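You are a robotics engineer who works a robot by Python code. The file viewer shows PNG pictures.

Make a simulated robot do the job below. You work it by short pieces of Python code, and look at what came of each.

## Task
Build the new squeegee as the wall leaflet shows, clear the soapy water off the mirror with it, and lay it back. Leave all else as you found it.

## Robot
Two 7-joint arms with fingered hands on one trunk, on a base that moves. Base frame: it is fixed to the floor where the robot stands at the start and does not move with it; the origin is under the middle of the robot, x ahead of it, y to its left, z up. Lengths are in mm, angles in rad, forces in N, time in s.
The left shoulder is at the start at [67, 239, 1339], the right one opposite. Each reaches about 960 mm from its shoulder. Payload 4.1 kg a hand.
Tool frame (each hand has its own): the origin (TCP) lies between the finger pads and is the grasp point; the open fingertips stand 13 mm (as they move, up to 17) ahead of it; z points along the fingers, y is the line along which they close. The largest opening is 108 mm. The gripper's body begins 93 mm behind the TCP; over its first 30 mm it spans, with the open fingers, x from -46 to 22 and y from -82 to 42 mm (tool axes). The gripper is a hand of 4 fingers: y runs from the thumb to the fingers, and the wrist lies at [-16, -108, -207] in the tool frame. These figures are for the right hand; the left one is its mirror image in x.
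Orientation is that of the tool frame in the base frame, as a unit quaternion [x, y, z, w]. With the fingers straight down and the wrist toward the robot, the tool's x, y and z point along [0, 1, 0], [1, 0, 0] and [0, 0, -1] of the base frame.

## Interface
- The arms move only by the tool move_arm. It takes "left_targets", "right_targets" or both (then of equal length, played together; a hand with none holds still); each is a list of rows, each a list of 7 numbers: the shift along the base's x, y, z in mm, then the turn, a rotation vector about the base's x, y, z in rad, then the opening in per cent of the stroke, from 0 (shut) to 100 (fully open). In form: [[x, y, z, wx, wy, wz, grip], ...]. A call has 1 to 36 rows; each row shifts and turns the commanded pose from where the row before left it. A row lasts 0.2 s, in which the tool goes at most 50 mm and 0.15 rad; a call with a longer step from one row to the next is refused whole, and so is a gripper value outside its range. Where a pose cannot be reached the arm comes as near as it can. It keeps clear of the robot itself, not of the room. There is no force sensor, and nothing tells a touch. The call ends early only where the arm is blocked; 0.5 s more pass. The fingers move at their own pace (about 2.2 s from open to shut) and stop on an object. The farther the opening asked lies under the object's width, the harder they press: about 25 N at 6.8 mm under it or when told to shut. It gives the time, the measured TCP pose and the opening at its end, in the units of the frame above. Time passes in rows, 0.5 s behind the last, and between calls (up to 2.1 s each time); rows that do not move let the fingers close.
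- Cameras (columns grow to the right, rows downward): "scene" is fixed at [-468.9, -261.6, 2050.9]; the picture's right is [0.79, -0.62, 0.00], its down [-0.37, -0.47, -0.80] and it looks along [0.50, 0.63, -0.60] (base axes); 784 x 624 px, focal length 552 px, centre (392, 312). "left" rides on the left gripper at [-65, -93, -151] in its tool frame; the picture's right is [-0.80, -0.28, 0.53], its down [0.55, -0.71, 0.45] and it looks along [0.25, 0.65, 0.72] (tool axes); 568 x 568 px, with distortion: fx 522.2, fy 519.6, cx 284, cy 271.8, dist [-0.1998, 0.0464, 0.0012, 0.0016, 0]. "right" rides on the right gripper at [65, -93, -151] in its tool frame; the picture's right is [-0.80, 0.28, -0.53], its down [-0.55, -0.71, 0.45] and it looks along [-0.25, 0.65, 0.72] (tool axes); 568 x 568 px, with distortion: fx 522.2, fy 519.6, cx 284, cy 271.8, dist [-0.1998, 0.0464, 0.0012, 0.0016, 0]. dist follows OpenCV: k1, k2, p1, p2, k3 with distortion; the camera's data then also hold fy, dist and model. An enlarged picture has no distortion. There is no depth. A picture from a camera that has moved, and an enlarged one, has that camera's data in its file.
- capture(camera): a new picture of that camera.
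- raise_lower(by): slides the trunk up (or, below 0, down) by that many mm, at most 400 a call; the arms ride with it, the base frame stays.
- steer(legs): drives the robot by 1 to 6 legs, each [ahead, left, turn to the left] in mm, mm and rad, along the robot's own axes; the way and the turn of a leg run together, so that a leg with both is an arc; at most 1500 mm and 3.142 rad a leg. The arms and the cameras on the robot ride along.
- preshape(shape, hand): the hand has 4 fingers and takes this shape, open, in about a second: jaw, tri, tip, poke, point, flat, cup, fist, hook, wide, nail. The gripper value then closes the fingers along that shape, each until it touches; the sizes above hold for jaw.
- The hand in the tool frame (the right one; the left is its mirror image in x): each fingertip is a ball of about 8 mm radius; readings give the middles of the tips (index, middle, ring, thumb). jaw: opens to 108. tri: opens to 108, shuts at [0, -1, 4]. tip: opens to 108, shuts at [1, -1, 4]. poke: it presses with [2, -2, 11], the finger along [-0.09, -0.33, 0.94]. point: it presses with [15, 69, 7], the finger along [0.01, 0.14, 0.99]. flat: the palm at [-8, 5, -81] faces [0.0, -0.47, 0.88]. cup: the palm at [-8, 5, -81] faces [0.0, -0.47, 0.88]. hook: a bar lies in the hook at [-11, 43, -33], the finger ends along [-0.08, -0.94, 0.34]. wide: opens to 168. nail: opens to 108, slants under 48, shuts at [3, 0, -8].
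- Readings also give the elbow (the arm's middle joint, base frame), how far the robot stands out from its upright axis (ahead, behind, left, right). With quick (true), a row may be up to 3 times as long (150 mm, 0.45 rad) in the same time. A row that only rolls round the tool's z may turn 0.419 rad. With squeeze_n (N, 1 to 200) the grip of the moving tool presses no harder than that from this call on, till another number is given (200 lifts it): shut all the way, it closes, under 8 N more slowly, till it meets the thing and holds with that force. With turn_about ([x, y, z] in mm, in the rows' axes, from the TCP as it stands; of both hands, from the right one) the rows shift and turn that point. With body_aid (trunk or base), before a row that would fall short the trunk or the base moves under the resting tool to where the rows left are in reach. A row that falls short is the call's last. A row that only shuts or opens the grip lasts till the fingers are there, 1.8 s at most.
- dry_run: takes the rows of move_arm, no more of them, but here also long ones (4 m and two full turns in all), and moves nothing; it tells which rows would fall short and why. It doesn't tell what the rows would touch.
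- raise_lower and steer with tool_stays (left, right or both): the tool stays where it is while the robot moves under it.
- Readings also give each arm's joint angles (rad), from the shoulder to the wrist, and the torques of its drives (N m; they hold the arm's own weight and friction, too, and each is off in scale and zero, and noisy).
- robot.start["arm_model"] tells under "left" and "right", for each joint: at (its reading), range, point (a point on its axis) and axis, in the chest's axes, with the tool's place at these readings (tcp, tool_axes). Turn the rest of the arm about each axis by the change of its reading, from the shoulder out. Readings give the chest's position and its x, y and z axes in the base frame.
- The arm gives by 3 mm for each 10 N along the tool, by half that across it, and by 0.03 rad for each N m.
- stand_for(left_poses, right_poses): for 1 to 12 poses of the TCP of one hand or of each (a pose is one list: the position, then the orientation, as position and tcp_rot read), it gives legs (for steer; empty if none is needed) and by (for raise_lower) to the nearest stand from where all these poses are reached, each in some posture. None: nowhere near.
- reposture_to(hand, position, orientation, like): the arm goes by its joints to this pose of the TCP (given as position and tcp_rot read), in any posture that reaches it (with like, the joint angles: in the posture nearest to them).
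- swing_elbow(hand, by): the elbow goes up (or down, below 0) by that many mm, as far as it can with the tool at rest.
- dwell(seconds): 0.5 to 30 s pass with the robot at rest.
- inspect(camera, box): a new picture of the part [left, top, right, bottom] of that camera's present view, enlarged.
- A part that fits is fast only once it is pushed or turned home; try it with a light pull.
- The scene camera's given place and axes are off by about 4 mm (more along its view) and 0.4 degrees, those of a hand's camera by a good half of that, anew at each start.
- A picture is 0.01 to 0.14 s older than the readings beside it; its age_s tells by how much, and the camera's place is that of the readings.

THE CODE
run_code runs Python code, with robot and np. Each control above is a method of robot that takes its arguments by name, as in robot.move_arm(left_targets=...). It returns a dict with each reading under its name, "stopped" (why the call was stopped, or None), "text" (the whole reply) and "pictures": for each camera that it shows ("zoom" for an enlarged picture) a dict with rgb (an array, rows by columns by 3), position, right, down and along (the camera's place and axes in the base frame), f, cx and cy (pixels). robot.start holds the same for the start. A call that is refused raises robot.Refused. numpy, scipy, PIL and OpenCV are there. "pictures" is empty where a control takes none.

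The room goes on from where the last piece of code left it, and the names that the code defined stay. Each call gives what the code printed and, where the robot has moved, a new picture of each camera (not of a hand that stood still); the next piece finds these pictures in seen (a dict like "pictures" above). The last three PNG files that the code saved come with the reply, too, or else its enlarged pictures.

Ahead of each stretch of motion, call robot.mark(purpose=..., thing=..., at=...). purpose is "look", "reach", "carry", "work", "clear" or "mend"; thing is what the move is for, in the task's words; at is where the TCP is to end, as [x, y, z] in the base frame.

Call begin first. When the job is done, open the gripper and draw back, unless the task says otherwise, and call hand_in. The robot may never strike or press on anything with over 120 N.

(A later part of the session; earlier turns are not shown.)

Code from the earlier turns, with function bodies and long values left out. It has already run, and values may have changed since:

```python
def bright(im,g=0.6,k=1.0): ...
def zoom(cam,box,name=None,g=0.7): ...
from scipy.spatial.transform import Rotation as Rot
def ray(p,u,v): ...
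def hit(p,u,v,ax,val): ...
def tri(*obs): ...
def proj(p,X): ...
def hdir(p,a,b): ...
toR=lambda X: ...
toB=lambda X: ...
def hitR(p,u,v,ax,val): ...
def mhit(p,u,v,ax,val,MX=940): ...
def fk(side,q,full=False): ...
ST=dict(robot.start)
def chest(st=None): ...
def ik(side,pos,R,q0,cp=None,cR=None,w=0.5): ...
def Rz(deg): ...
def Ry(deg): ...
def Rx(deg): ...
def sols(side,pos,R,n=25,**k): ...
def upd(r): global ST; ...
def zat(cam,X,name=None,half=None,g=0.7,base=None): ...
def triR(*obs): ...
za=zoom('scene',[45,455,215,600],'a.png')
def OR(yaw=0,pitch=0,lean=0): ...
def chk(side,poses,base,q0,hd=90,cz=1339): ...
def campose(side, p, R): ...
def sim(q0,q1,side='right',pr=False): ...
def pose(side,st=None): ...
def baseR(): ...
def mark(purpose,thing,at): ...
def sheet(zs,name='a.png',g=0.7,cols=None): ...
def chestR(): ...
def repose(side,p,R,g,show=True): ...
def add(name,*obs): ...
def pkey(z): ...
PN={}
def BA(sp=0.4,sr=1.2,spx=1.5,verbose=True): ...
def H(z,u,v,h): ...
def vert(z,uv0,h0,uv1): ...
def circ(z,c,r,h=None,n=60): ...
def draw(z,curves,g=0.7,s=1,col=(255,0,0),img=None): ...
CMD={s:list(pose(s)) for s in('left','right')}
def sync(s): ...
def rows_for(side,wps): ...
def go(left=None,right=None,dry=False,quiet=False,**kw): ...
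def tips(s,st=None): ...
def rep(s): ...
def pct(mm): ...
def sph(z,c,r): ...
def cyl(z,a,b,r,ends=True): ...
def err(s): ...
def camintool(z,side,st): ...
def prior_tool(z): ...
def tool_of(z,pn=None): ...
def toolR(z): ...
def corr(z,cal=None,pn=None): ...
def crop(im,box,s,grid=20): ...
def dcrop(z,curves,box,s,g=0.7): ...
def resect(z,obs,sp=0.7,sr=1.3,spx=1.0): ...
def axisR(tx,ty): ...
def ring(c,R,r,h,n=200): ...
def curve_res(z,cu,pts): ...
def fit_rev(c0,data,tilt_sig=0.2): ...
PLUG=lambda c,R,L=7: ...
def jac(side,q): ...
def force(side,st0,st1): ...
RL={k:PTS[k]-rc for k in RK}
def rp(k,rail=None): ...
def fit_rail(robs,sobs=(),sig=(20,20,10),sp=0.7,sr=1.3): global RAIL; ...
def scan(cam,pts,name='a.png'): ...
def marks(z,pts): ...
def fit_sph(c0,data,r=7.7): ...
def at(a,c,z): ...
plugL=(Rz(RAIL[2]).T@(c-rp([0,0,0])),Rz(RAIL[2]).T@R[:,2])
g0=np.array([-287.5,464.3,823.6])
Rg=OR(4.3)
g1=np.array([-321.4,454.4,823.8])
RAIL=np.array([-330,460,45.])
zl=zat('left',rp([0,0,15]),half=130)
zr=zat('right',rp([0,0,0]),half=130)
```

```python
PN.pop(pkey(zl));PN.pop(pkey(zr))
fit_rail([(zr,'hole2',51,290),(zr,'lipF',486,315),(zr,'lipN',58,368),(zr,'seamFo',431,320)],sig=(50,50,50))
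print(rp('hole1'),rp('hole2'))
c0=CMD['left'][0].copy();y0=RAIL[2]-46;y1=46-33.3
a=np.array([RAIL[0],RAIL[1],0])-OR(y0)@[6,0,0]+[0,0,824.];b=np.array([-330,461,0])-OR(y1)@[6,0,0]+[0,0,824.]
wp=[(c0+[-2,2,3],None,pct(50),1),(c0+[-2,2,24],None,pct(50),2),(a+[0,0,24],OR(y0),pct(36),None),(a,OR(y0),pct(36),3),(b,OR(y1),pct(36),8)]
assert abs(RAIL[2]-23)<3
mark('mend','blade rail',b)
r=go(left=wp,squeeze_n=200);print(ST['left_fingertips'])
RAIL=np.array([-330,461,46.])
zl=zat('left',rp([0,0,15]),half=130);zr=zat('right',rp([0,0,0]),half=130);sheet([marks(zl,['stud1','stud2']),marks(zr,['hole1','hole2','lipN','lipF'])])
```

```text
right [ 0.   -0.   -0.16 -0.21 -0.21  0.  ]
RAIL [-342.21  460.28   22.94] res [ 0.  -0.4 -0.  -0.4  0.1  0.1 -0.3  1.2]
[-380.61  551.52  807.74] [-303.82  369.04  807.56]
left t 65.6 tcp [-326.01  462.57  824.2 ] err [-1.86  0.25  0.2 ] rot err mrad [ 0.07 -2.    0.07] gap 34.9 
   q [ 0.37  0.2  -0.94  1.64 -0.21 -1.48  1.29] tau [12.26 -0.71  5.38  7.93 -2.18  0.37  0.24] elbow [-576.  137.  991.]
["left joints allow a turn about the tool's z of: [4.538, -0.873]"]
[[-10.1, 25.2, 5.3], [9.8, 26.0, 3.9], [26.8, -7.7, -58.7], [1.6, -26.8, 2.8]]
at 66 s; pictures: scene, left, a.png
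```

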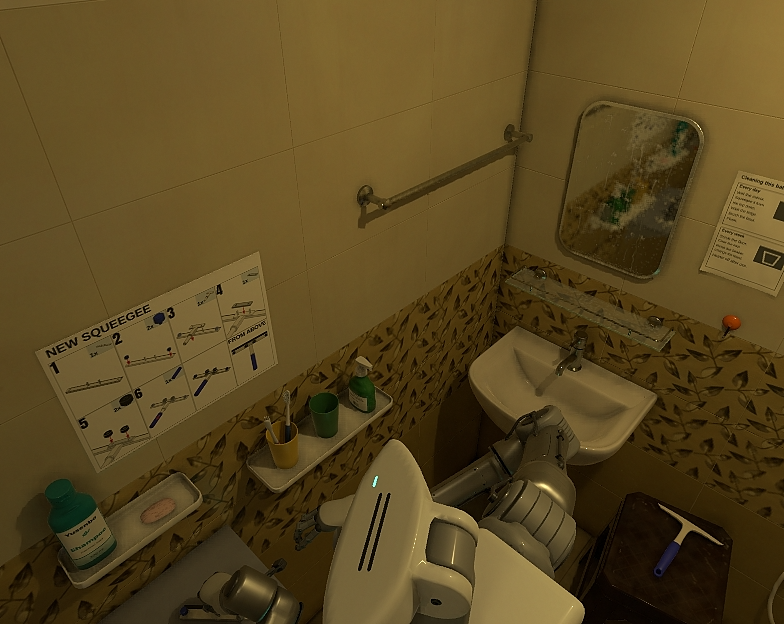

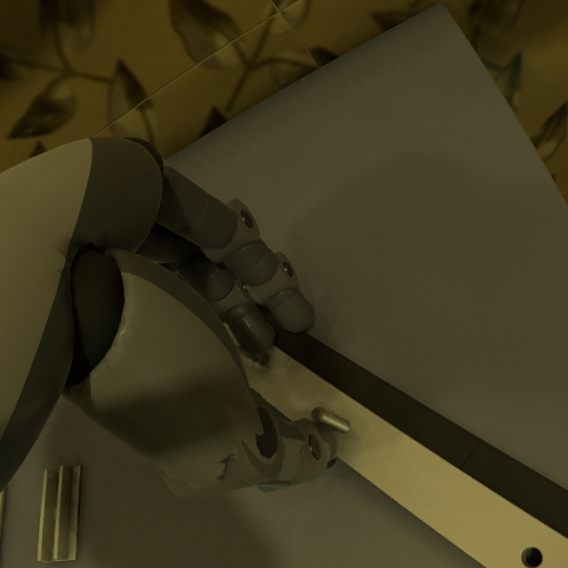

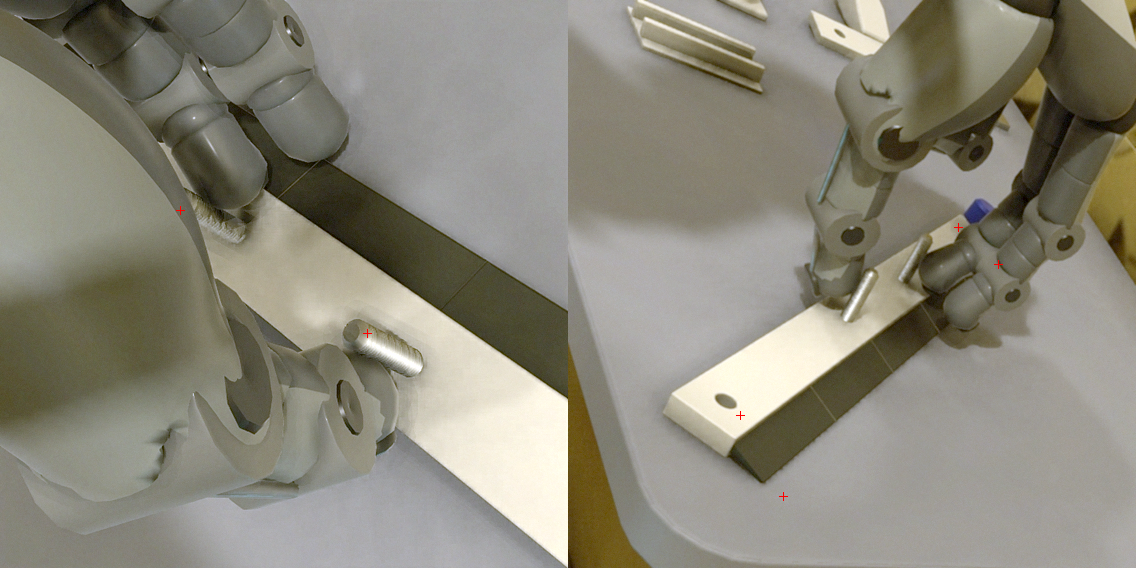

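```python
fit_rail([(zr,'hole2',158,402),(zr,'lipN',194,483),(zr,'stud2',305,271),(zr,'stud1',358,237),(zl,'stud2',351,329)],sig=(50,50,50))
print(rp('hole1'),rp('hole2'))
def wrist(side,q=None):
    cp,cR=chestR();T,A,pts,ax=fk(side,ST[side+'_joint angles'] if q is None else q,True)
    d=(pose(side)[0]-(cp+cR@T)) if q is None else 0
    return cp+cR@pts[5]+d,cR@ax[5],cR@ax[4],cR@ax[6]
w,a6,a5,a7=wrist('left');print(w,a6,a5,a7)
zs=zat('scene',w,half=80)
sheet([draw(zs,cyl(zs,w-60*a6,w+60*a6,50)+[[w]])])
```

```text
left [ 0.12 -0.33 -0.17  0.01  0.01 -0.01]
right [-0.12  0.33  0.58  0.07  0.25 -0.22]
RAIL [-331.51  462.88   42.74] res [-0.8 -0.7  2.5  0.3 -1.   0.1  1.   0.1  0.1  0.1]
[-398.55  535.72  807.74] [-264.48  390.03  807.56]
[-317.33  352.74 1030.81] [ 0.44 -0.68 -0.58] [-0.87 -0.48 -0.09] [ 0.14 -0.59  0.8 ]
at 66 s; pictures: a.png
```

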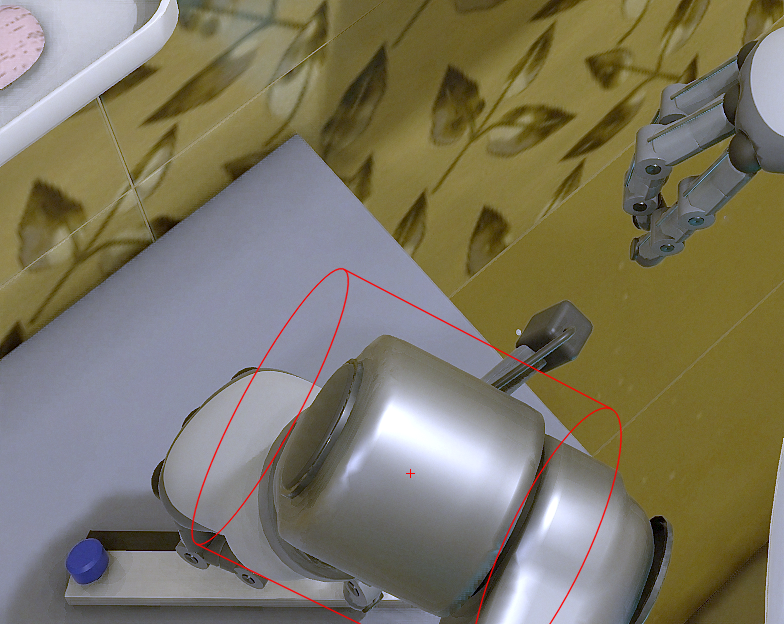

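```python
def tiltR(ax):
    ax=np.array(ax)/np.linalg.norm(ax);w=np.cross([0,0,1.],ax);return Rot.from_rotvec(w/np.linalg.norm(w)*np.arccos(ax[2])).as_matrix()
pc=rp(plugL[0]);pax=Rz(RAIL[2])@plugL[1];Rt=tiltR(pax)@OR(RAIL[2]-90)
gp=pc+pax*1.4-Rt@[0.2,2.2,0];print(pc,gp,'wrist',gp+Rt@[16,-108,-207])
c0=CMD['left'][0].copy();hv=gp+pax*16
mark('mend','first blue plug',hv)
wp=[(c0+[0,0,8],OR(y1-4),None,1),(c0+[-3,3,26],OR(y1-8),None,2),(hv+[0,0,10],Rt,pct(25),None),(hv,Rt,pct(25),2)]
r=go(left=wp);print(ST['left_fingertips'])
zl=zat('left',pc,half=60);zr=zat('right',pc);zr2=zat('right',rp([0,0,11]));zr3=zat('right',rp('hole2'));zl2=zat('left',rp('stud1'))
sheet([marks(zr,['rFF','seamFo','lipF',pc]),marks(zr2,['stud1','stud2']),marks(zr3,['hole2','lipN'])],'a.png')
sheet([marks(zl,['lipF','rFF',pc]),marks(zl2,['stud1'])],'b.png')
```

```text
[-400.17  539.53  821.49] [-401.74  538.24  823.14] wrist [-503.95  525.01 1033.25]
STOPPED stopped in row 11 (left hand): the arm was blocked; the commanded pose is now the measured one
left t 68.3 tcp [-396.65  534.5   849.9 ] err [ 6.   -7.4  11.21] rot err mrad [10.83 20.36 54.56] gap 23.2 
   q [ 0.68  0.61 -0.92  1.56  1.   -0.97  0.16] tau [18.31  5.52  9.4   4.66 -0.69  0.92  0.12] elbow [-695.  237. 1106.]
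["left joints allow a turn about the tool's z of: [1.222, -2.618]", 'stopped in row 11 (left hand): the arm was blocked; the commanded pose is now the measured one']
[[-8.3, 19.8, 5.0], [9.1, 20.1, 4.5], [27.2, -7.9, -59.2], [1.1, -21.0, 3.1]]
at 68 s; pictures: scene, left, a.png, b.png
```

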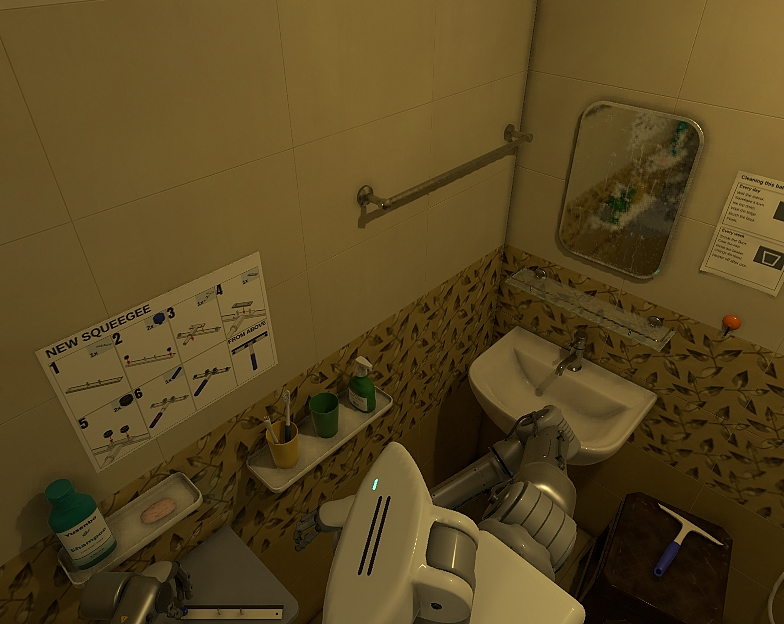

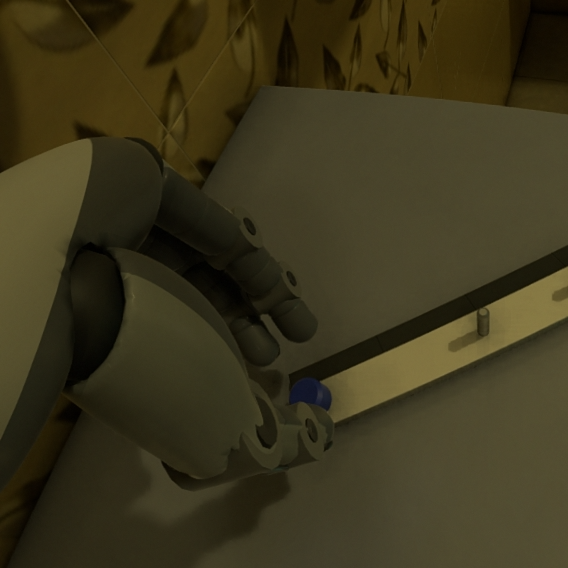

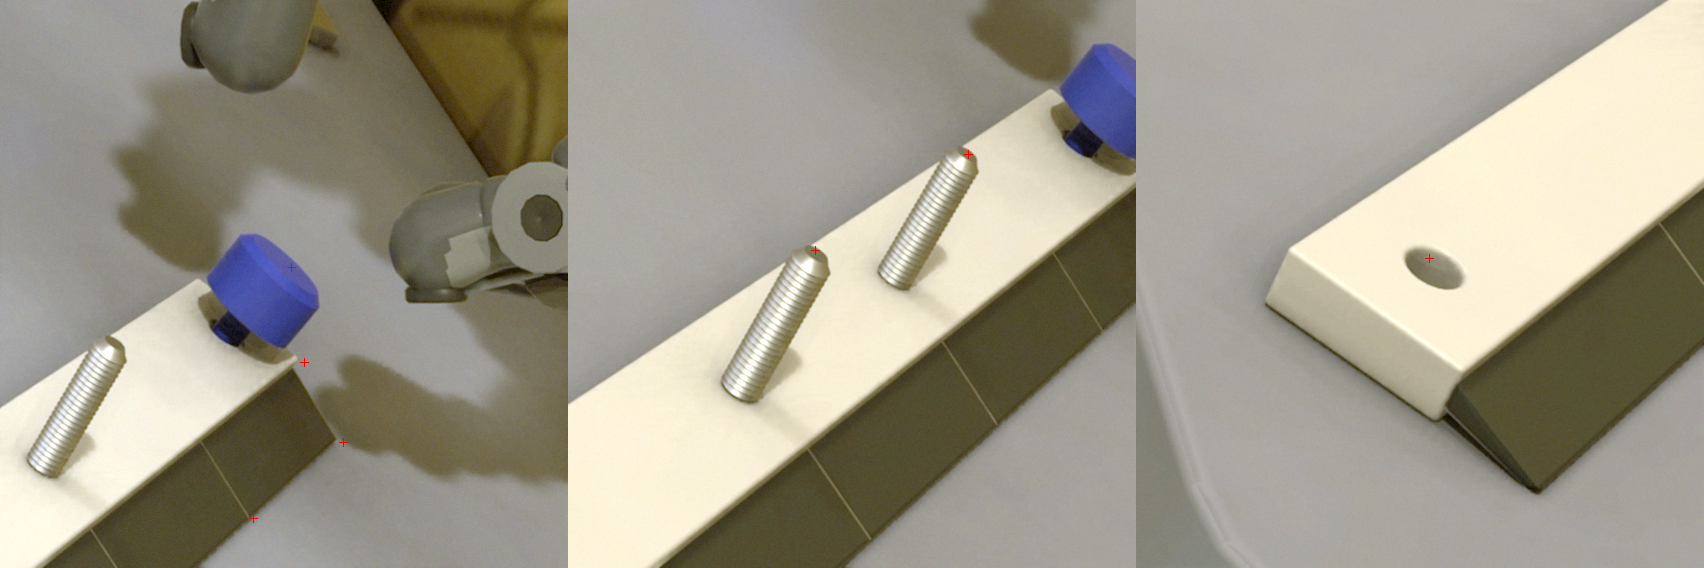

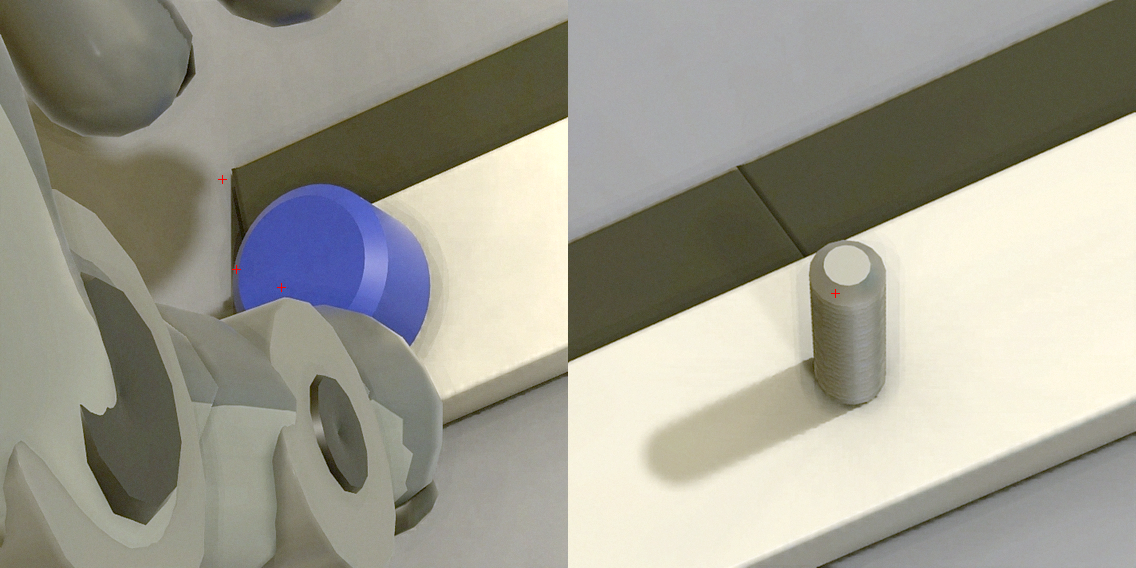

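```python
sync('left');w,a6,a5,a7=wrist('left');print('wrist',w,a6,pose('left')[0]+pose('left')[1]@[16,-108,-207])
def boxd(p,lo,hi): return np.linalg.norm(np.maximum(0,np.maximum(np.array(lo)-p,p-np.array(hi))))
BOXES={'shelfA':([-537,568,1035],[-265,665,1270]),'shelfB':([-127,535,940],[330,665,1170]),'wall':([-2000,662,0],[2000,900,2500]),'table':([-715,363,770],[-213,665,799.7])}
def clear(side,p,R):
    s=1 if side=='right' else -1
    S_=[('wrist',[-16*s,-108,-207],58),('palm',[-12*s,-45,-130],50),('cam',[65*s,-93,-151],22),('knuckle',[-12*s,15,-100],30)]
    return min((boxd(p+R@np.array(c),*b)-r,n,k) for n,c,r in S_ for k,b in BOXES.items())
print(clear('left',*pose('left')))
_rows_for=rows_for
def rows_for(side,wps):
    rows,p,R,g=_rows_for(side,wps);q,Q=CMD[side];q=np.array(q,float);worst=None;c_start=clear(side,q,Q)[0]
    for r_ in rows:
        q=q+toR(r_[:3]);Q=Rot.from_rotvec(toR(r_[3:6])).as_matrix()@Q;c=clear(side,q,Q)
        if worst is None or c[0]<worst[0]: worst=c
    if worst[0]<25: print('clearance',side,worst)
    assert worst[0]>=min(MARGIN,c_start-0.5),('too near',worst)
    return rows,p,R,g
MARGIN=6
fit_rail([(zr,'rFF',296,358),(zr,'lipF',336,439),(zr,'seamFo',249,519),(zr2,'stud1',394,155),(zr2,'stud2',245,254),(zr3,'hole2',298,268),(zr3,'lipN',404,491),(zl,'lipF',233,170),(zl2,'stud1',279,266)])
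zs=zoom('scene',[45,455,215,600]);sheet([zs,za if False else zs][:1],'a.png')
sheet([crop(zl,(220,170,450,360),3),crop(zr,(190,220,340,370),4)],'c.png')
```

```text
wrist [-493.94  512.68 1061.77] [ 0.62 -0.78  0.1 ] [-493.64  513.55 1061.85]
(np.float64(-3.546828676752284), 'wrist', 'shelfA')
left [-0.71 -0.48  0.09  0.42  0.13 -0.88]
right [ 0.71  0.48 -0.01 -0.05  0.01  0.15]
RAIL [-330.    462.44   43.34] res [ 0.3  0.8 -0.4  0.1 -0.9 -1.9  2.1 -0.4  0.1  0.3 -1.6  0.2  1.   0.1 -0.3 -0.4  0.2  0.3]
at 68 s; pictures: a.png, c.png
```

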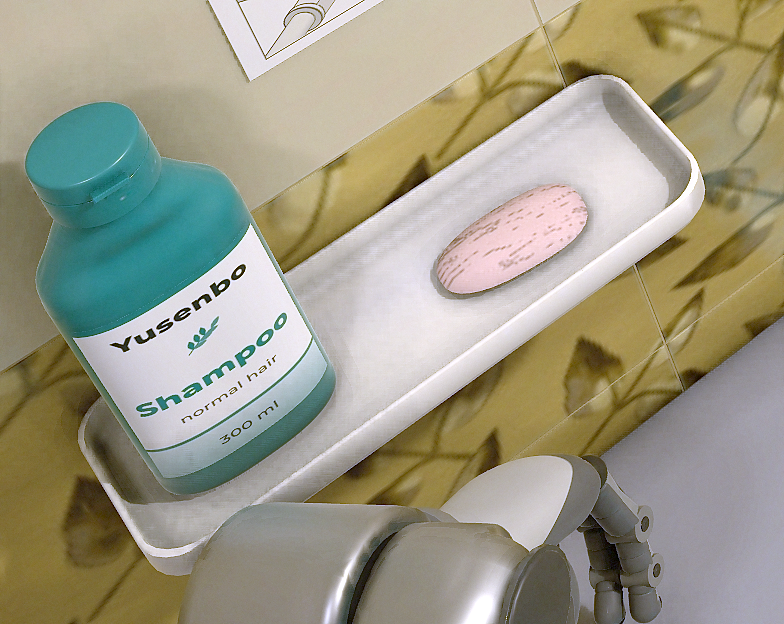

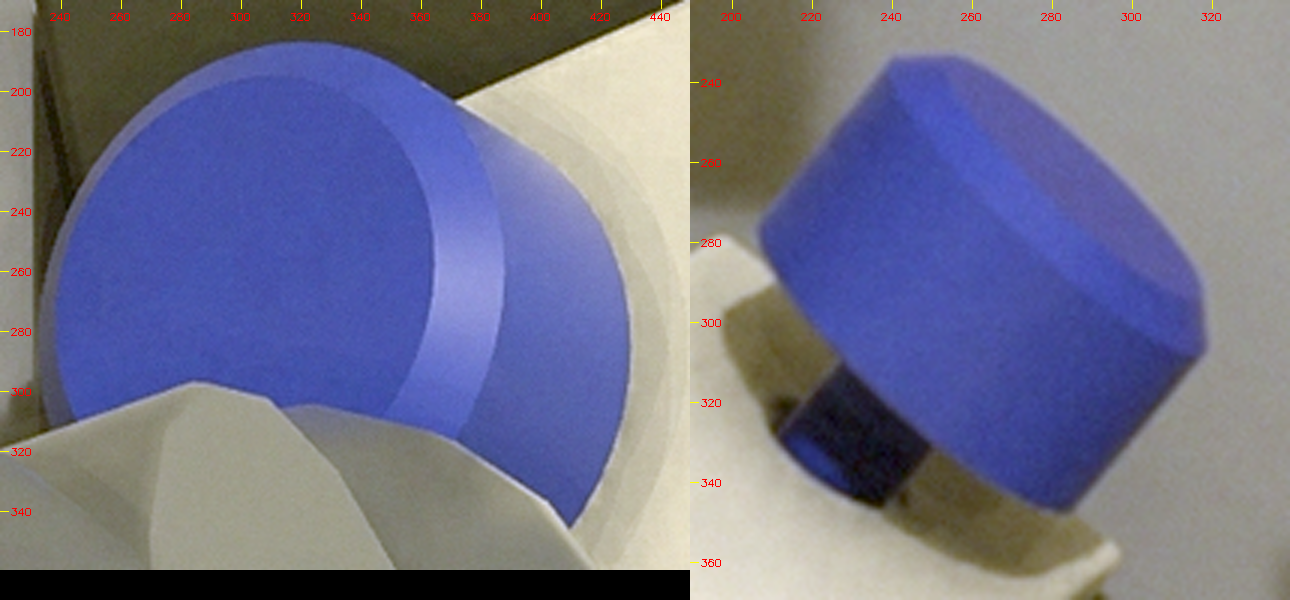

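```python
data=[(zl,6.5,0,[(312,195),(338,202),(356,222),(364,255),(361,283),(350,304),(240,290),(240,255),(255,225),(280,203)]),(zl,8,-1.5,[(320,183),(350,191),(374,212),(387,250),(385,285),(374,313),(234,275),(245,232),(275,198)]),(zl,8,-10,[(415,236),(427,262),(429,295),(422,323),(411,343)]),
 (zr,6.5,0,[(254,240),(264,256),(280,273),(298,287),(312,293),(272,243),(292,259),(310,278)]),(zr,8,-1.5,[(239,242),(249,259),(268,279),(292,298),(310,307)]),(zr,8,-10,[(207,280),(217,297),(236,317),(258,336),(278,347)])]
c,R=fit_rev(pc,data,tilt_sig=1)
print('pin tip',c+R@[0,0,-17],'hole',rp('hole1'),'tool',toolR(zl)[0],'CMD',CMD['left'][0])
plugL=(Rz(RAIL[2]).T@(c-rp([0,0,0])),Rz(RAIL[2]).T@R[:,2]);print(plugL)
pc,pax=c,R[:,2]
for rel in(-90,-80,-70,-60):
  for f in (1,0.7):
    ax=pax*f+np.array([0,0,1-f]);Rt=tiltR(ax)@OR(RAIL[2]+rel);gp=pc+pax*1.4-Rt@[0.2,2.2,0];print(rel,f,gp+Rt@[16,-108,-207],clear('left',gp,Rt))
sheet([draw(z,PLUG(c,R)) for z in(zl,zr)])
```

```text
centre [-398.65  538.04  821.95] axis [-0.06  0.18  0.98] rms 1.02
pin tip [-397.67  534.97  805.25] hole [-397.79  534.58  807.74] tool [-398.1   533.98  849.72] CMD [-396.65  534.5   849.9 ]
(array([  1.95, 102.1 ,  14.29]), array([0.08, 0.17, 0.98]))
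-90 1 [-501.91  512.18 1032.88] (np.float64(-2.135163646520297), 'wrist', 'shelfA')
-90 0.7 [-498.25  500.75 1032.91] (np.float64(9.282612040457636), 'wrist', 'shelfA')
-80 1 [-489.49  497.66 1036.29] (np.float64(12.340188729327679), 'wrist', 'shelfA')
-80 0.7 [-485.78  486.08 1035.31] (np.float64(23.924035711073543), 'wrist', 'shelfA')
-70 1 [-474.67  485.52 1039.4 ] (np.float64(24.483479044969783), 'wrist', 'shelfA')
-70 0.7 [-470.92  473.79 1037.5 ] (np.float64(36.21174626172399), 'wrist', 'shelfA')
-60 1 [-457.92  476.11 1042.12] (np.float64(33.88549484050759), 'wrist', 'shelfA')
-60 0.7 [-454.12  464.26 1039.41] (np.float64(45.733342519525266), 'palm', 'shelfA')
at 68 s; pictures: a.png
```

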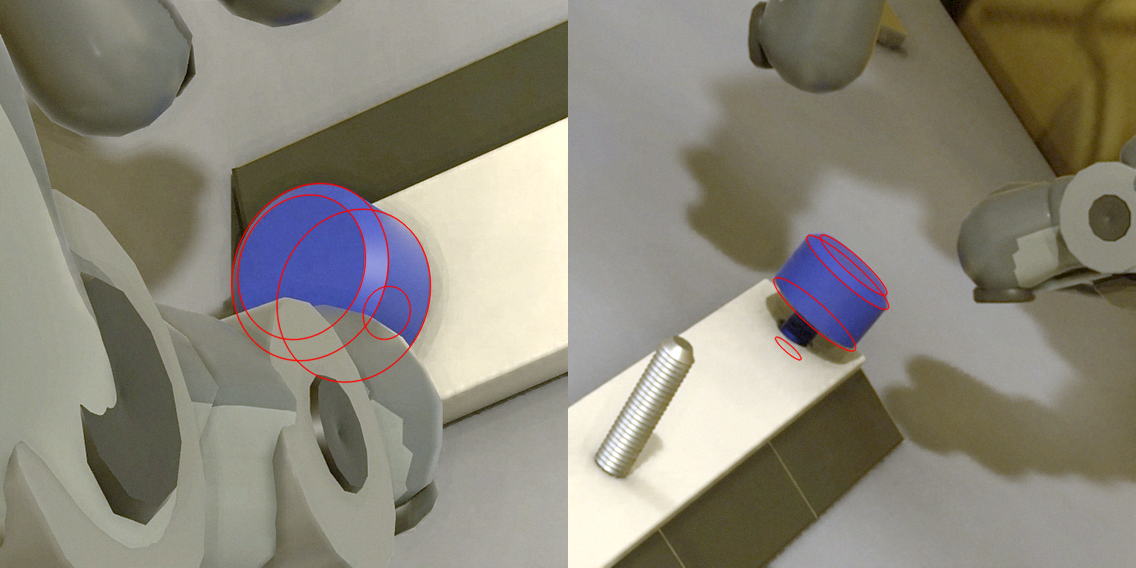

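```python
CMD['left'][0]=(toolR(zl)[0]+CMD['left'][0])/2
Rt=tiltR(pax)@OR(RAIL[2]-74);gp=pc+pax*1.4-Rt@[0.2,2.2,0];hv=gp+pax*9
mark('mend','first blue plug',hv)
r=go(left=[(hv+[0,-2,10],Rt,pct(25),3),(hv,Rt,pct(25),2)]);print(ST['left_fingertips'])
zl=zat('left',pc,half=60);zr=zat('right',pc);zl2=zat('left',rp('stud1'))
tp=CMD['left'][0]+np.array([[-9.3,20,4],[9.3,20,4],[1,-20.5,3]])@CMD['left'][1].T
sheet([draw(zl,PLUG(c,R)[:2]+[[rp('lipF')]]+[sph(zl,t,8) for t in tp]),marks(zl2,['stud1']),draw(zr,PLUG(c,R)[:2]+[[rp('stud1')]]+[sph(zr,t,8) for t in tp])],'a.png')
```

```text
clearance left (np.float64(4.966253145290011), 'wrist', 'shelfA')
left t 69.7 tcp [-398.86  538.67  831.7 ] err [ 1.35  0.72 -0.76] rot err mrad [ 0.27 -5.08 -5.15] gap 23.3 
   q [ 0.6   0.56 -0.9   1.57  0.73 -0.99  0.45] tau [16.84  5.43  9.16  6.13 -1.51  1.06  0.08] elbow [-690.  217. 1078.]
["left joints allow a turn about the tool's z of: [1.396, -2.443]"]
[[-8.3, 19.8, 5.0], [9.1, 20.1, 4.5], [27.2, -7.9, -59.2], [1.1, -21.0, 3.1]]
at 70 s; pictures: scene, left, a.png
```

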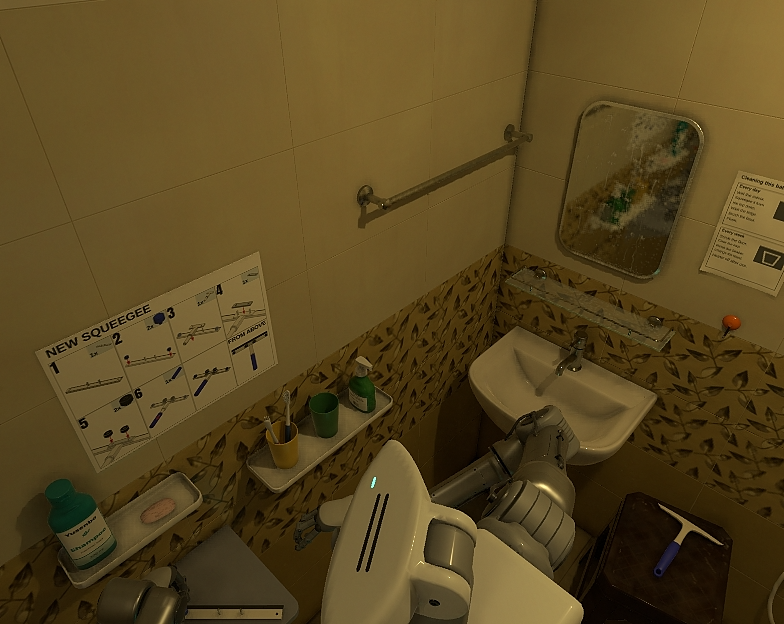

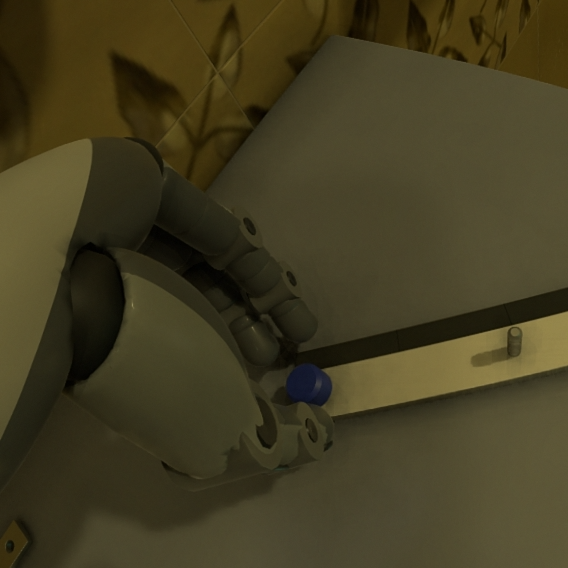

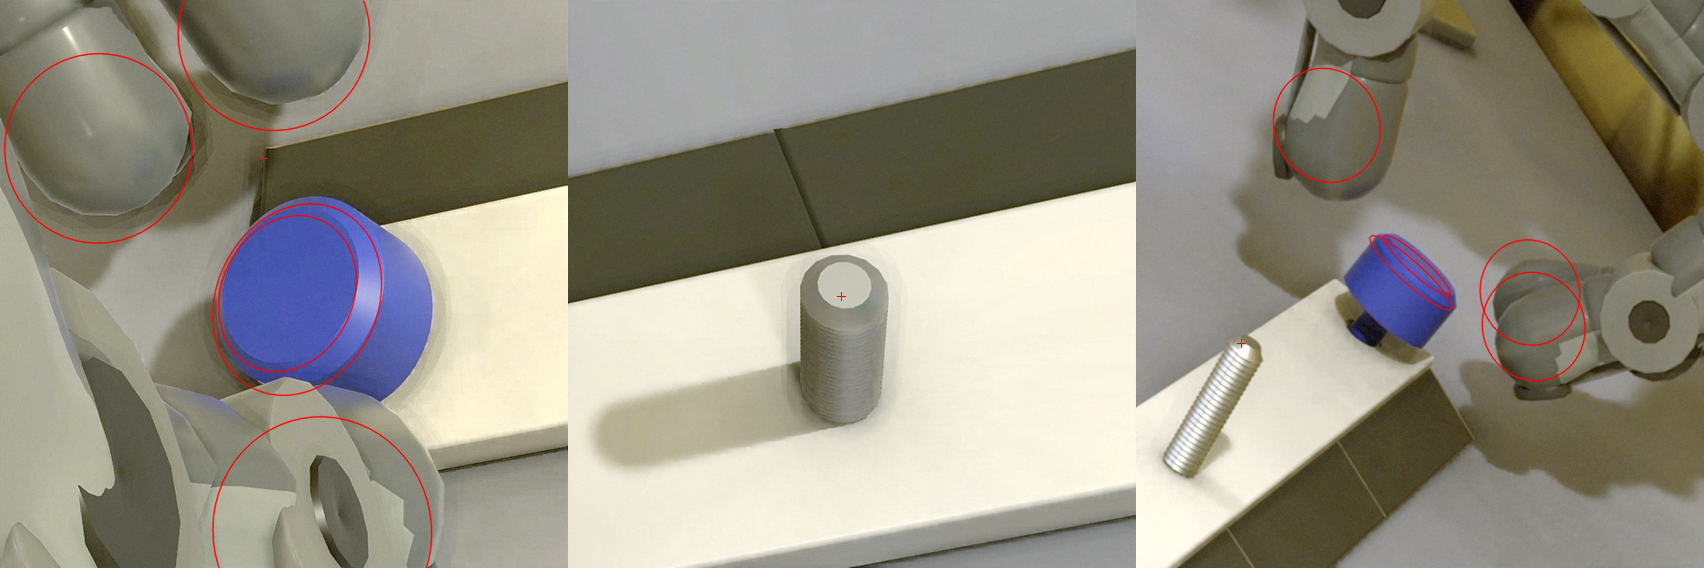

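```python
resect(zl,[(zl,rp('lipF'),267,149),(zl2,rp('stud1'),277,284),(zl2,rp([22,22,-6.95]),208,129)])
print(CMD['left'][0]);CMD['left'][0]=toolR(zl)[0].copy()
mark('mend','first blue plug',gp)
r=go(left=[(gp+pax*4,Rt,None,1),(gp,Rt,None,2),(None,None,0,1),(None,None,0,2)],squeeze_n=16);print(ST['left_fingertips']);st0=dict(ST)
zl=zat('left',pc,half=60);zr=zat('right',pc);sheet([marks(zl,['lipF']),crop(marks(zr,['stud1']),(100,160,400,400),3)],'a.png')
```

```text
resect [-0.83 -0.19 -0.22  1.47  0.7   1.45] res px [ 0.3  0.2  2.   0.4 -2.7 -0.4] tool [-399.93  538.08  831.33]
[-400.21  537.95  832.46]
clearance left (np.float64(19.212682820546206), 'wrist', 'shelfA')
left t 72.5 tcp [-398.36  537.99  821.9 ] err [ 1.34  1.66 -1.73] rot err mrad [ 0.64 -2.28  4.85] gap 8.8 
   q [ 0.59  0.55 -0.9   1.55  0.72 -0.98  0.45] tau [15.79  6.14  7.88  5.61 -1.11  0.64  0.12] elbow [-687.  214. 1075.]
["left joints allow a turn about the tool's z of: [1.396, -2.443]"]
[[-9.8, 10.2, 4.0], [9.0, 14.1, 3.9], [27.1, -7.6, -69.1], [-1.0, -12.3, 2.7]]
at 72 s; pictures: scene, left, a.png
```

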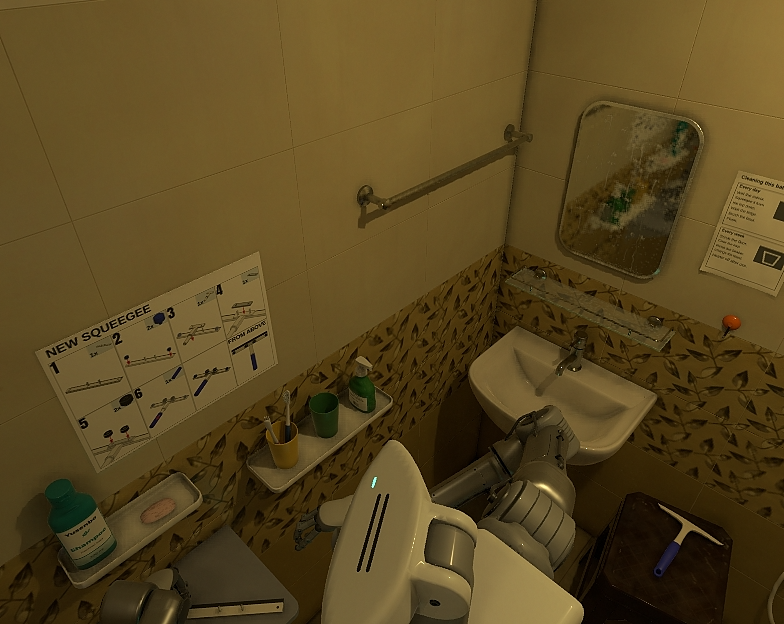

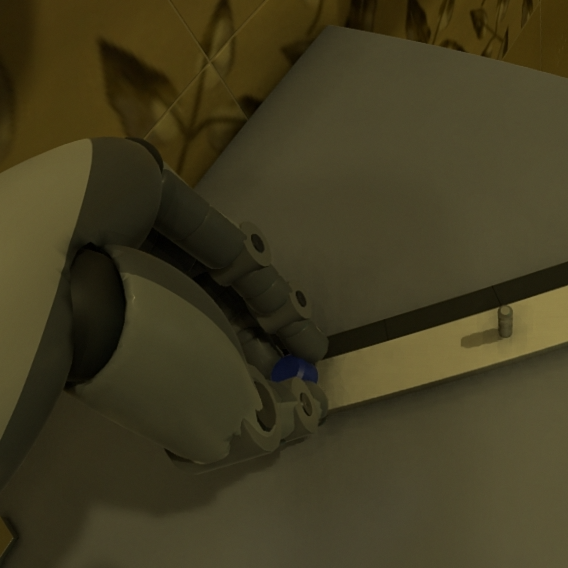

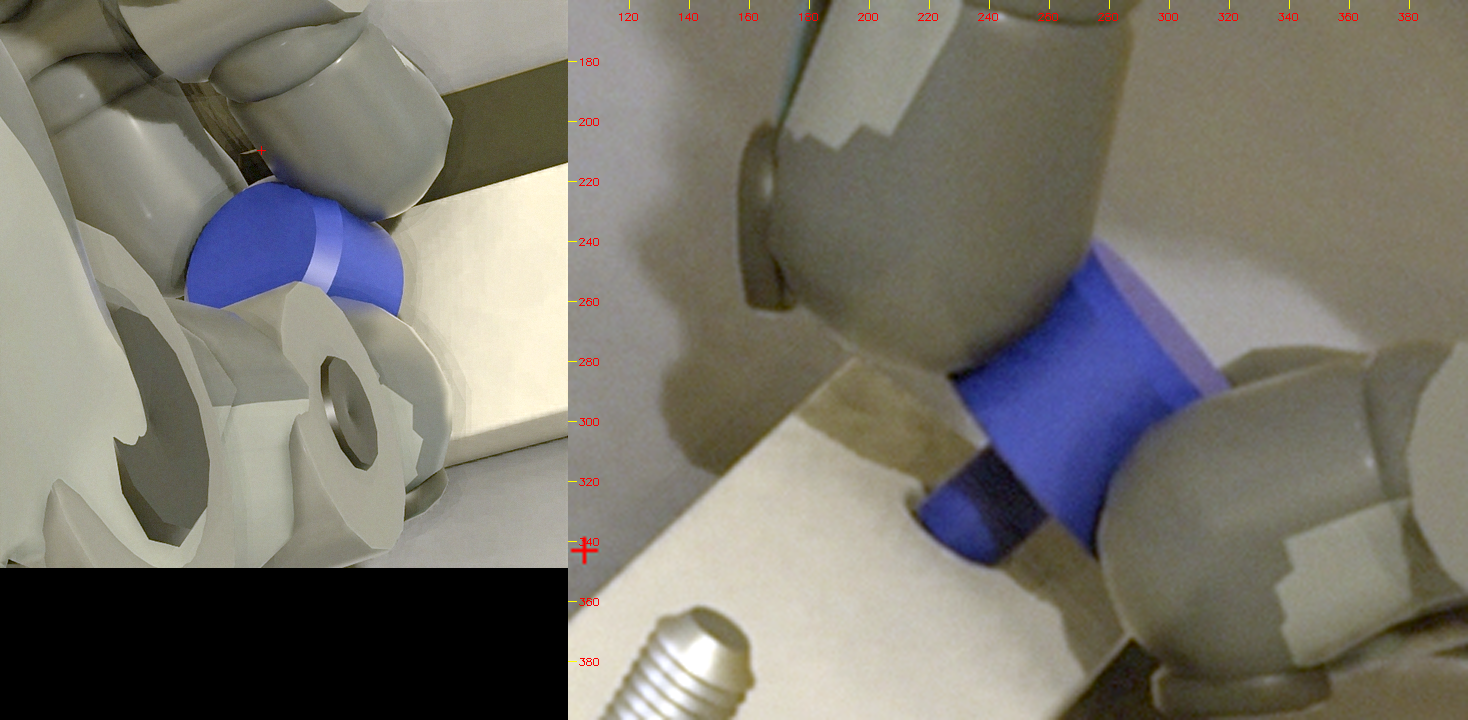

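```python
zr2=zat('right',rp([5,0,11]));zr3=zat('right',rp('hole2')+[6,6,0]);zl2=zat('left',rp('stud1'))
sheet([zr,zr2,zr3],'a.png')
sheet([crop(zl,(170,160,420,340),3),zl2],'b.png')
```

```text
at 72 s; pictures: a.png, b.png
```

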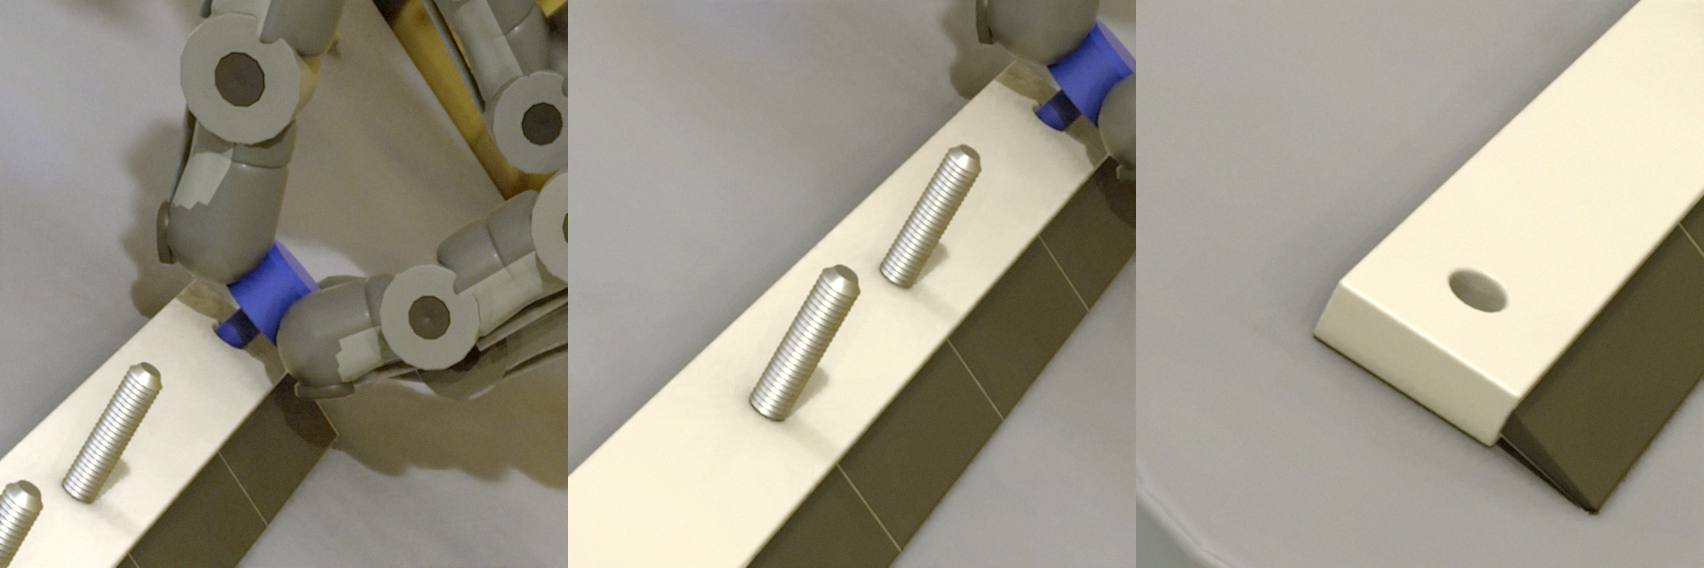

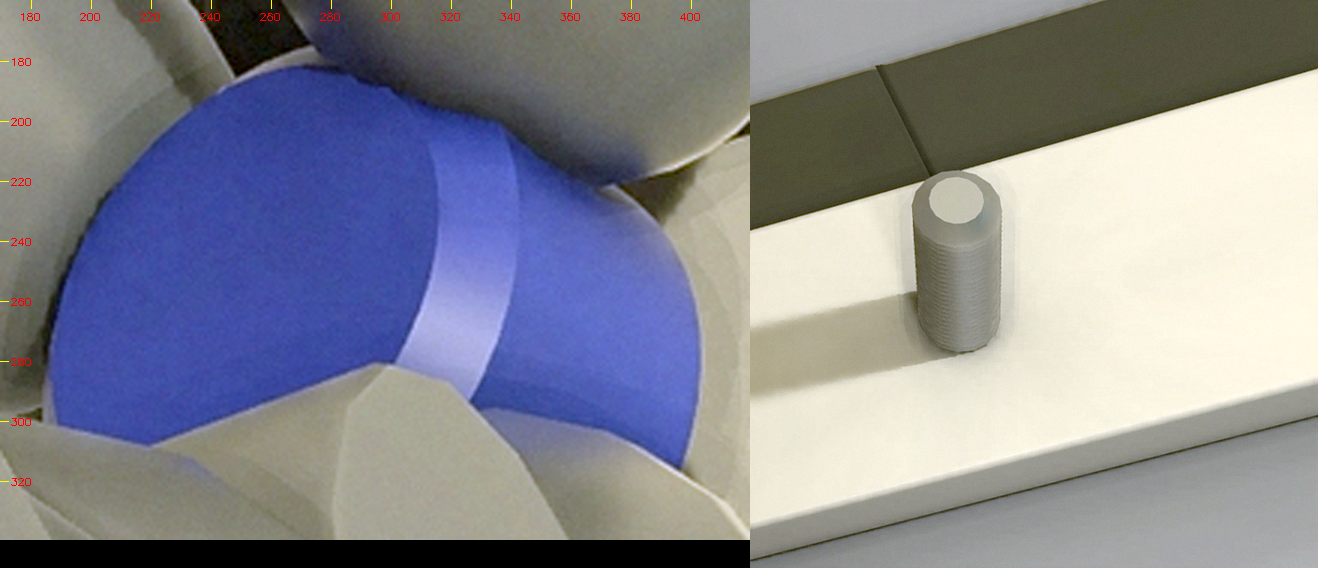

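```python
RL['seam2']=np.array([22,22,-6.95]);RL['seam3']=np.array([22,-22,-6.95]);RL['seam4']=np.array([22,-66,-6.95])
fit_rail([(zr,'lipF',336,437),(zr,'seamFo',268,525),(zr2,'stud1',399,153),(zr2,'stud2',276,274),(zr2,'seam2',436,420),(zr3,'hole2',342,290),(zr3,'lipN',460,513),(zl2,'stud1',206,200),(zl2,'seam2',128,66)])
data=[(zl,6.5,0,[(270,182),(295,189),(311,207),(315,230),(311,258),(302,279),(187,280),(193,250),(212,218),(243,191)]),(zl,8,-1.5,[(339,206),(342,228),(338,260),(328,290)]),(zl,8,-10,[(383,226),(397,247),(403,275),(401,300),(397,314)]),
 (zr,6.5,0,[(277,249),(292,270),(310,289),(285,248),(300,263),(315,281)]),(zr,8,-1.5,[(272,258),(285,278),(298,292)]),(zr,8,-10,[(228,287),(240,307),(258,330),(272,342)])]
c,R=fit_rev(pc,data,tilt_sig=1)
print('pin tip',c+R@[0,0,-17],'hole',rp('hole1'),'tool',toolR(zl)[0],'CMD',CMD['left'][0],'axis in tool',toolR(zl)[1].T@R[:,2],'top in tool',toolR(zl)[1].T@(c-toolR(zl)[0]))
sheet([draw(z,PLUG(c,R)+[circ(None,rp('hole1'),3)]) for z in(zl,zr)])
```

```text
left [-0.05  0.08  0.54  1.13 -0.11  0.49]
right [ 0.05 -0.08 -0.11  0.05 -0.31 -0.41]
RAIL [-325.05  468.84   47.26] res [ 2.3 -0.6 -0.7  0.7  0.6  0.2 -0.2 -0.5 -0.9  0.5 -1.8  0.5  2.9 -0.8  1.2  0.6 -4.2 -0.9]
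centre [-397.98  541.85  822.07] axis [-0.02  0.35  0.94] rms 1.07
pin tip [-397.58  535.89  806.15] hole [-397.61  536.17  807.74] tool [-398.77  538.04  822.81] CMD [-399.69  536.33  823.63] axis in tool [ 0.06  0.17 -0.98] top in tool [1.3  3.74 0.09]
at 72 s; pictures: a.png
```

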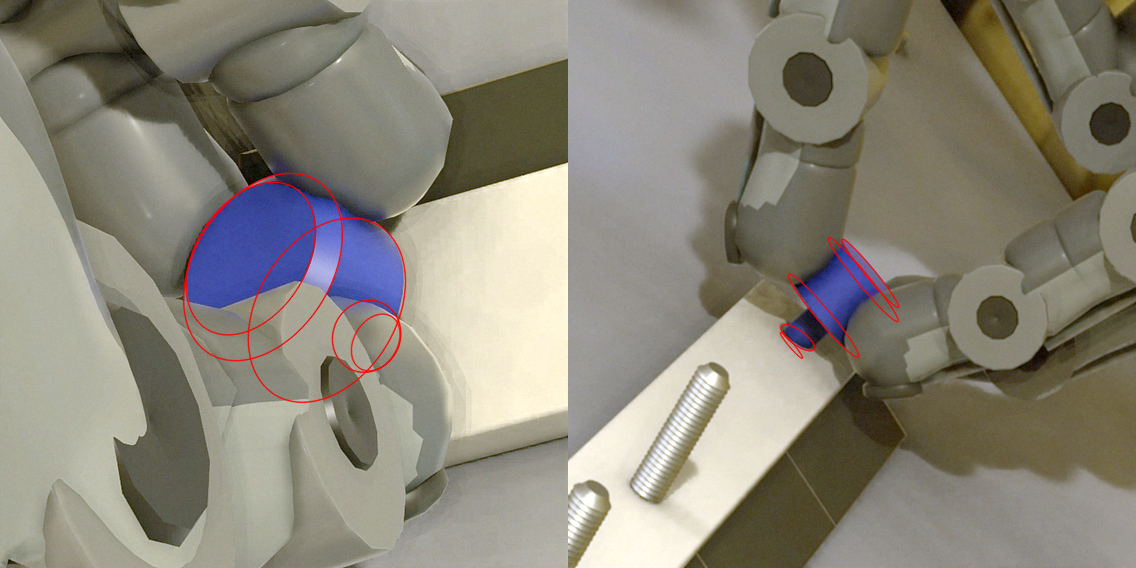

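```python
def about(side,piv,Q,n,shift=(0,0,0),g=None):
    p,R=CMD[side];w=Rot.from_matrix(Q).as_rotvec();out=[]
    for i in range(1,n+1):
        Qi=Rot.from_rotvec(w*i/n).as_matrix();out.append((piv+Qi@(p-piv)+np.array(shift)*i/n,Qi@R,g,1))
    return out
CMD['left'][0]=toolR(zl)[0].copy()
piv=c+R@[0,0,-17];Q=tiltR(R[:,2]).T;wp=about('left',piv,Q,6,shift=rp('hole1')*[1,1,0]-piv*[1,1,0])
mark('mend','first blue plug',wp[-1][0])
r=go(left=wp);print(ST['left_fingertips'],force('left',st0,ST))
zl=zat('left',rp('hole1')+[0,0,12],half=60);zr=zat('right',rp('hole1')+[0,0,12]);zr2=zat('right',rp([5,0,11]));zr3=zat('right',rp('hole2'));zl2=zat('left',rp('stud1'))
sheet([marks(zr,['lipF','seamFo']),marks(zr2,['stud1','stud2']),marks(zr3,['hole2','lipN'])],'a.png')
sheet([crop(zl,(150,150,420,360),3),crop(zr,(180,200,350,370),4),marks(zl2,['stud1'])],'b.png')
```

```text
left t 74.2 tcp [-398.14  531.29  824.1 ] err [ 0.26 -1.06  1.57] rot err mrad [-0.12 -3.98  2.63] gap 8.0 
   q [ 0.38  0.52 -0.87  1.66  0.18 -0.79  0.54] tau [12.34  4.5   7.82  6.73 -1.65  1.12  0.18] elbow [-689.  145. 1027.]
["left joints allow a turn about the tool's z of: [0.873, -1.396]"]
[[-9.5, 8.7, 4.0], [10.1, 12.0, 2.9], [27.6, -3.8, -71.8], [-1.0, -12.3, 2.7]] [-0.62  0.76 -2.45]
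at 74 s; pictures: scene, left, a.png
```

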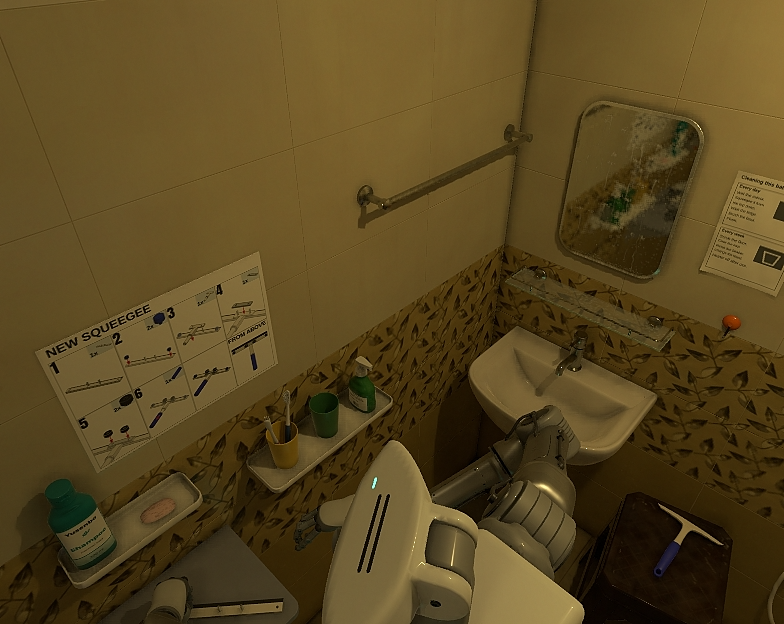

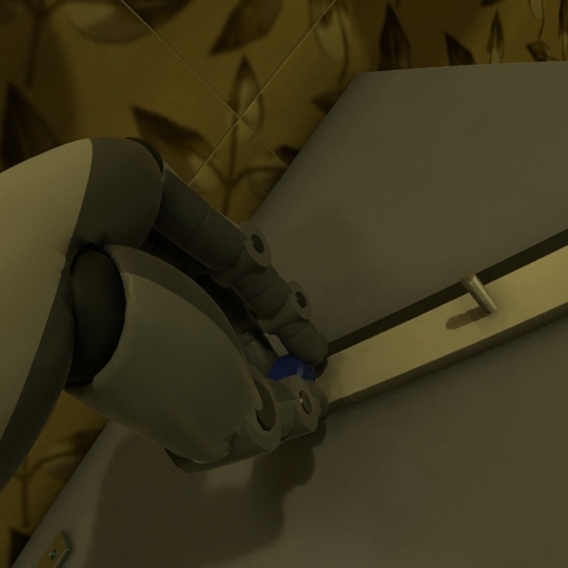

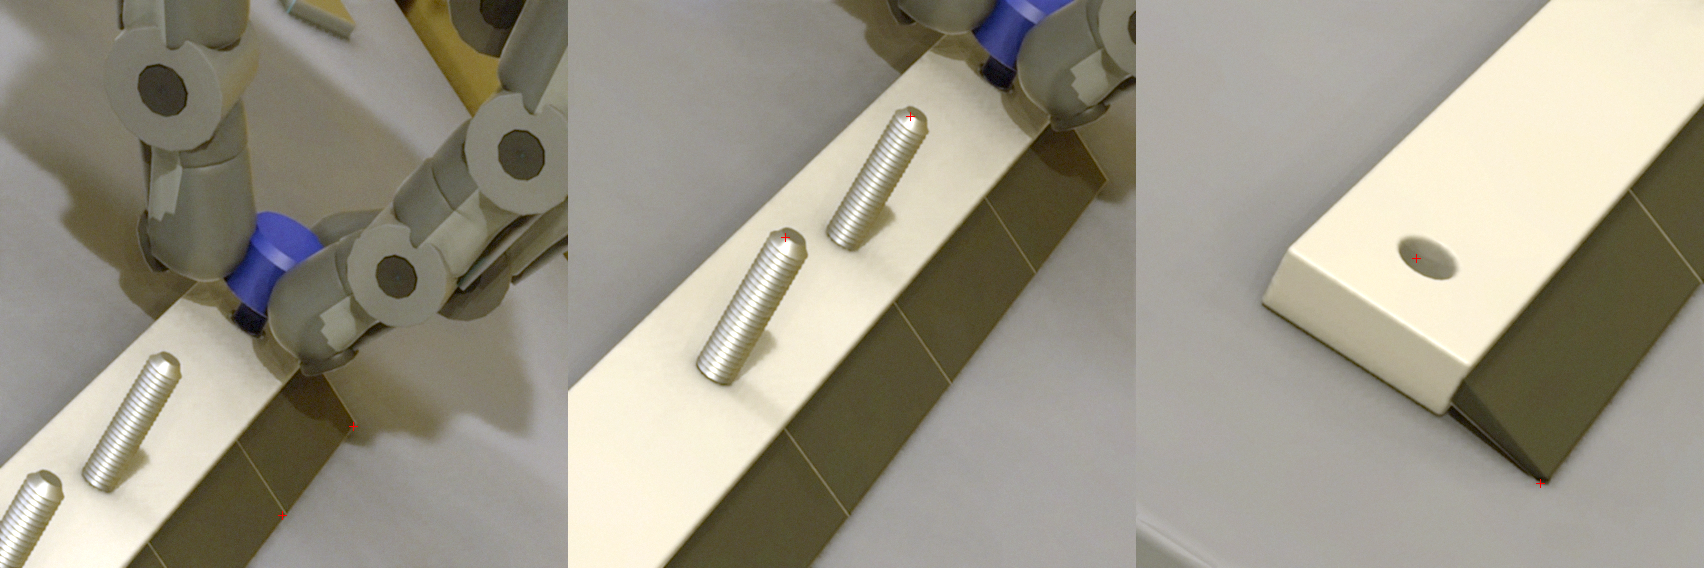

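```python
sheet([crop(zl,(150,150,420,360),3),crop(zr,(190,190,350,360),4)],'a.png');sheet([zl,marks(zl2,['stud1'])],'b.png')
```

```text
at 74 s; pictures: a.png, b.png
```

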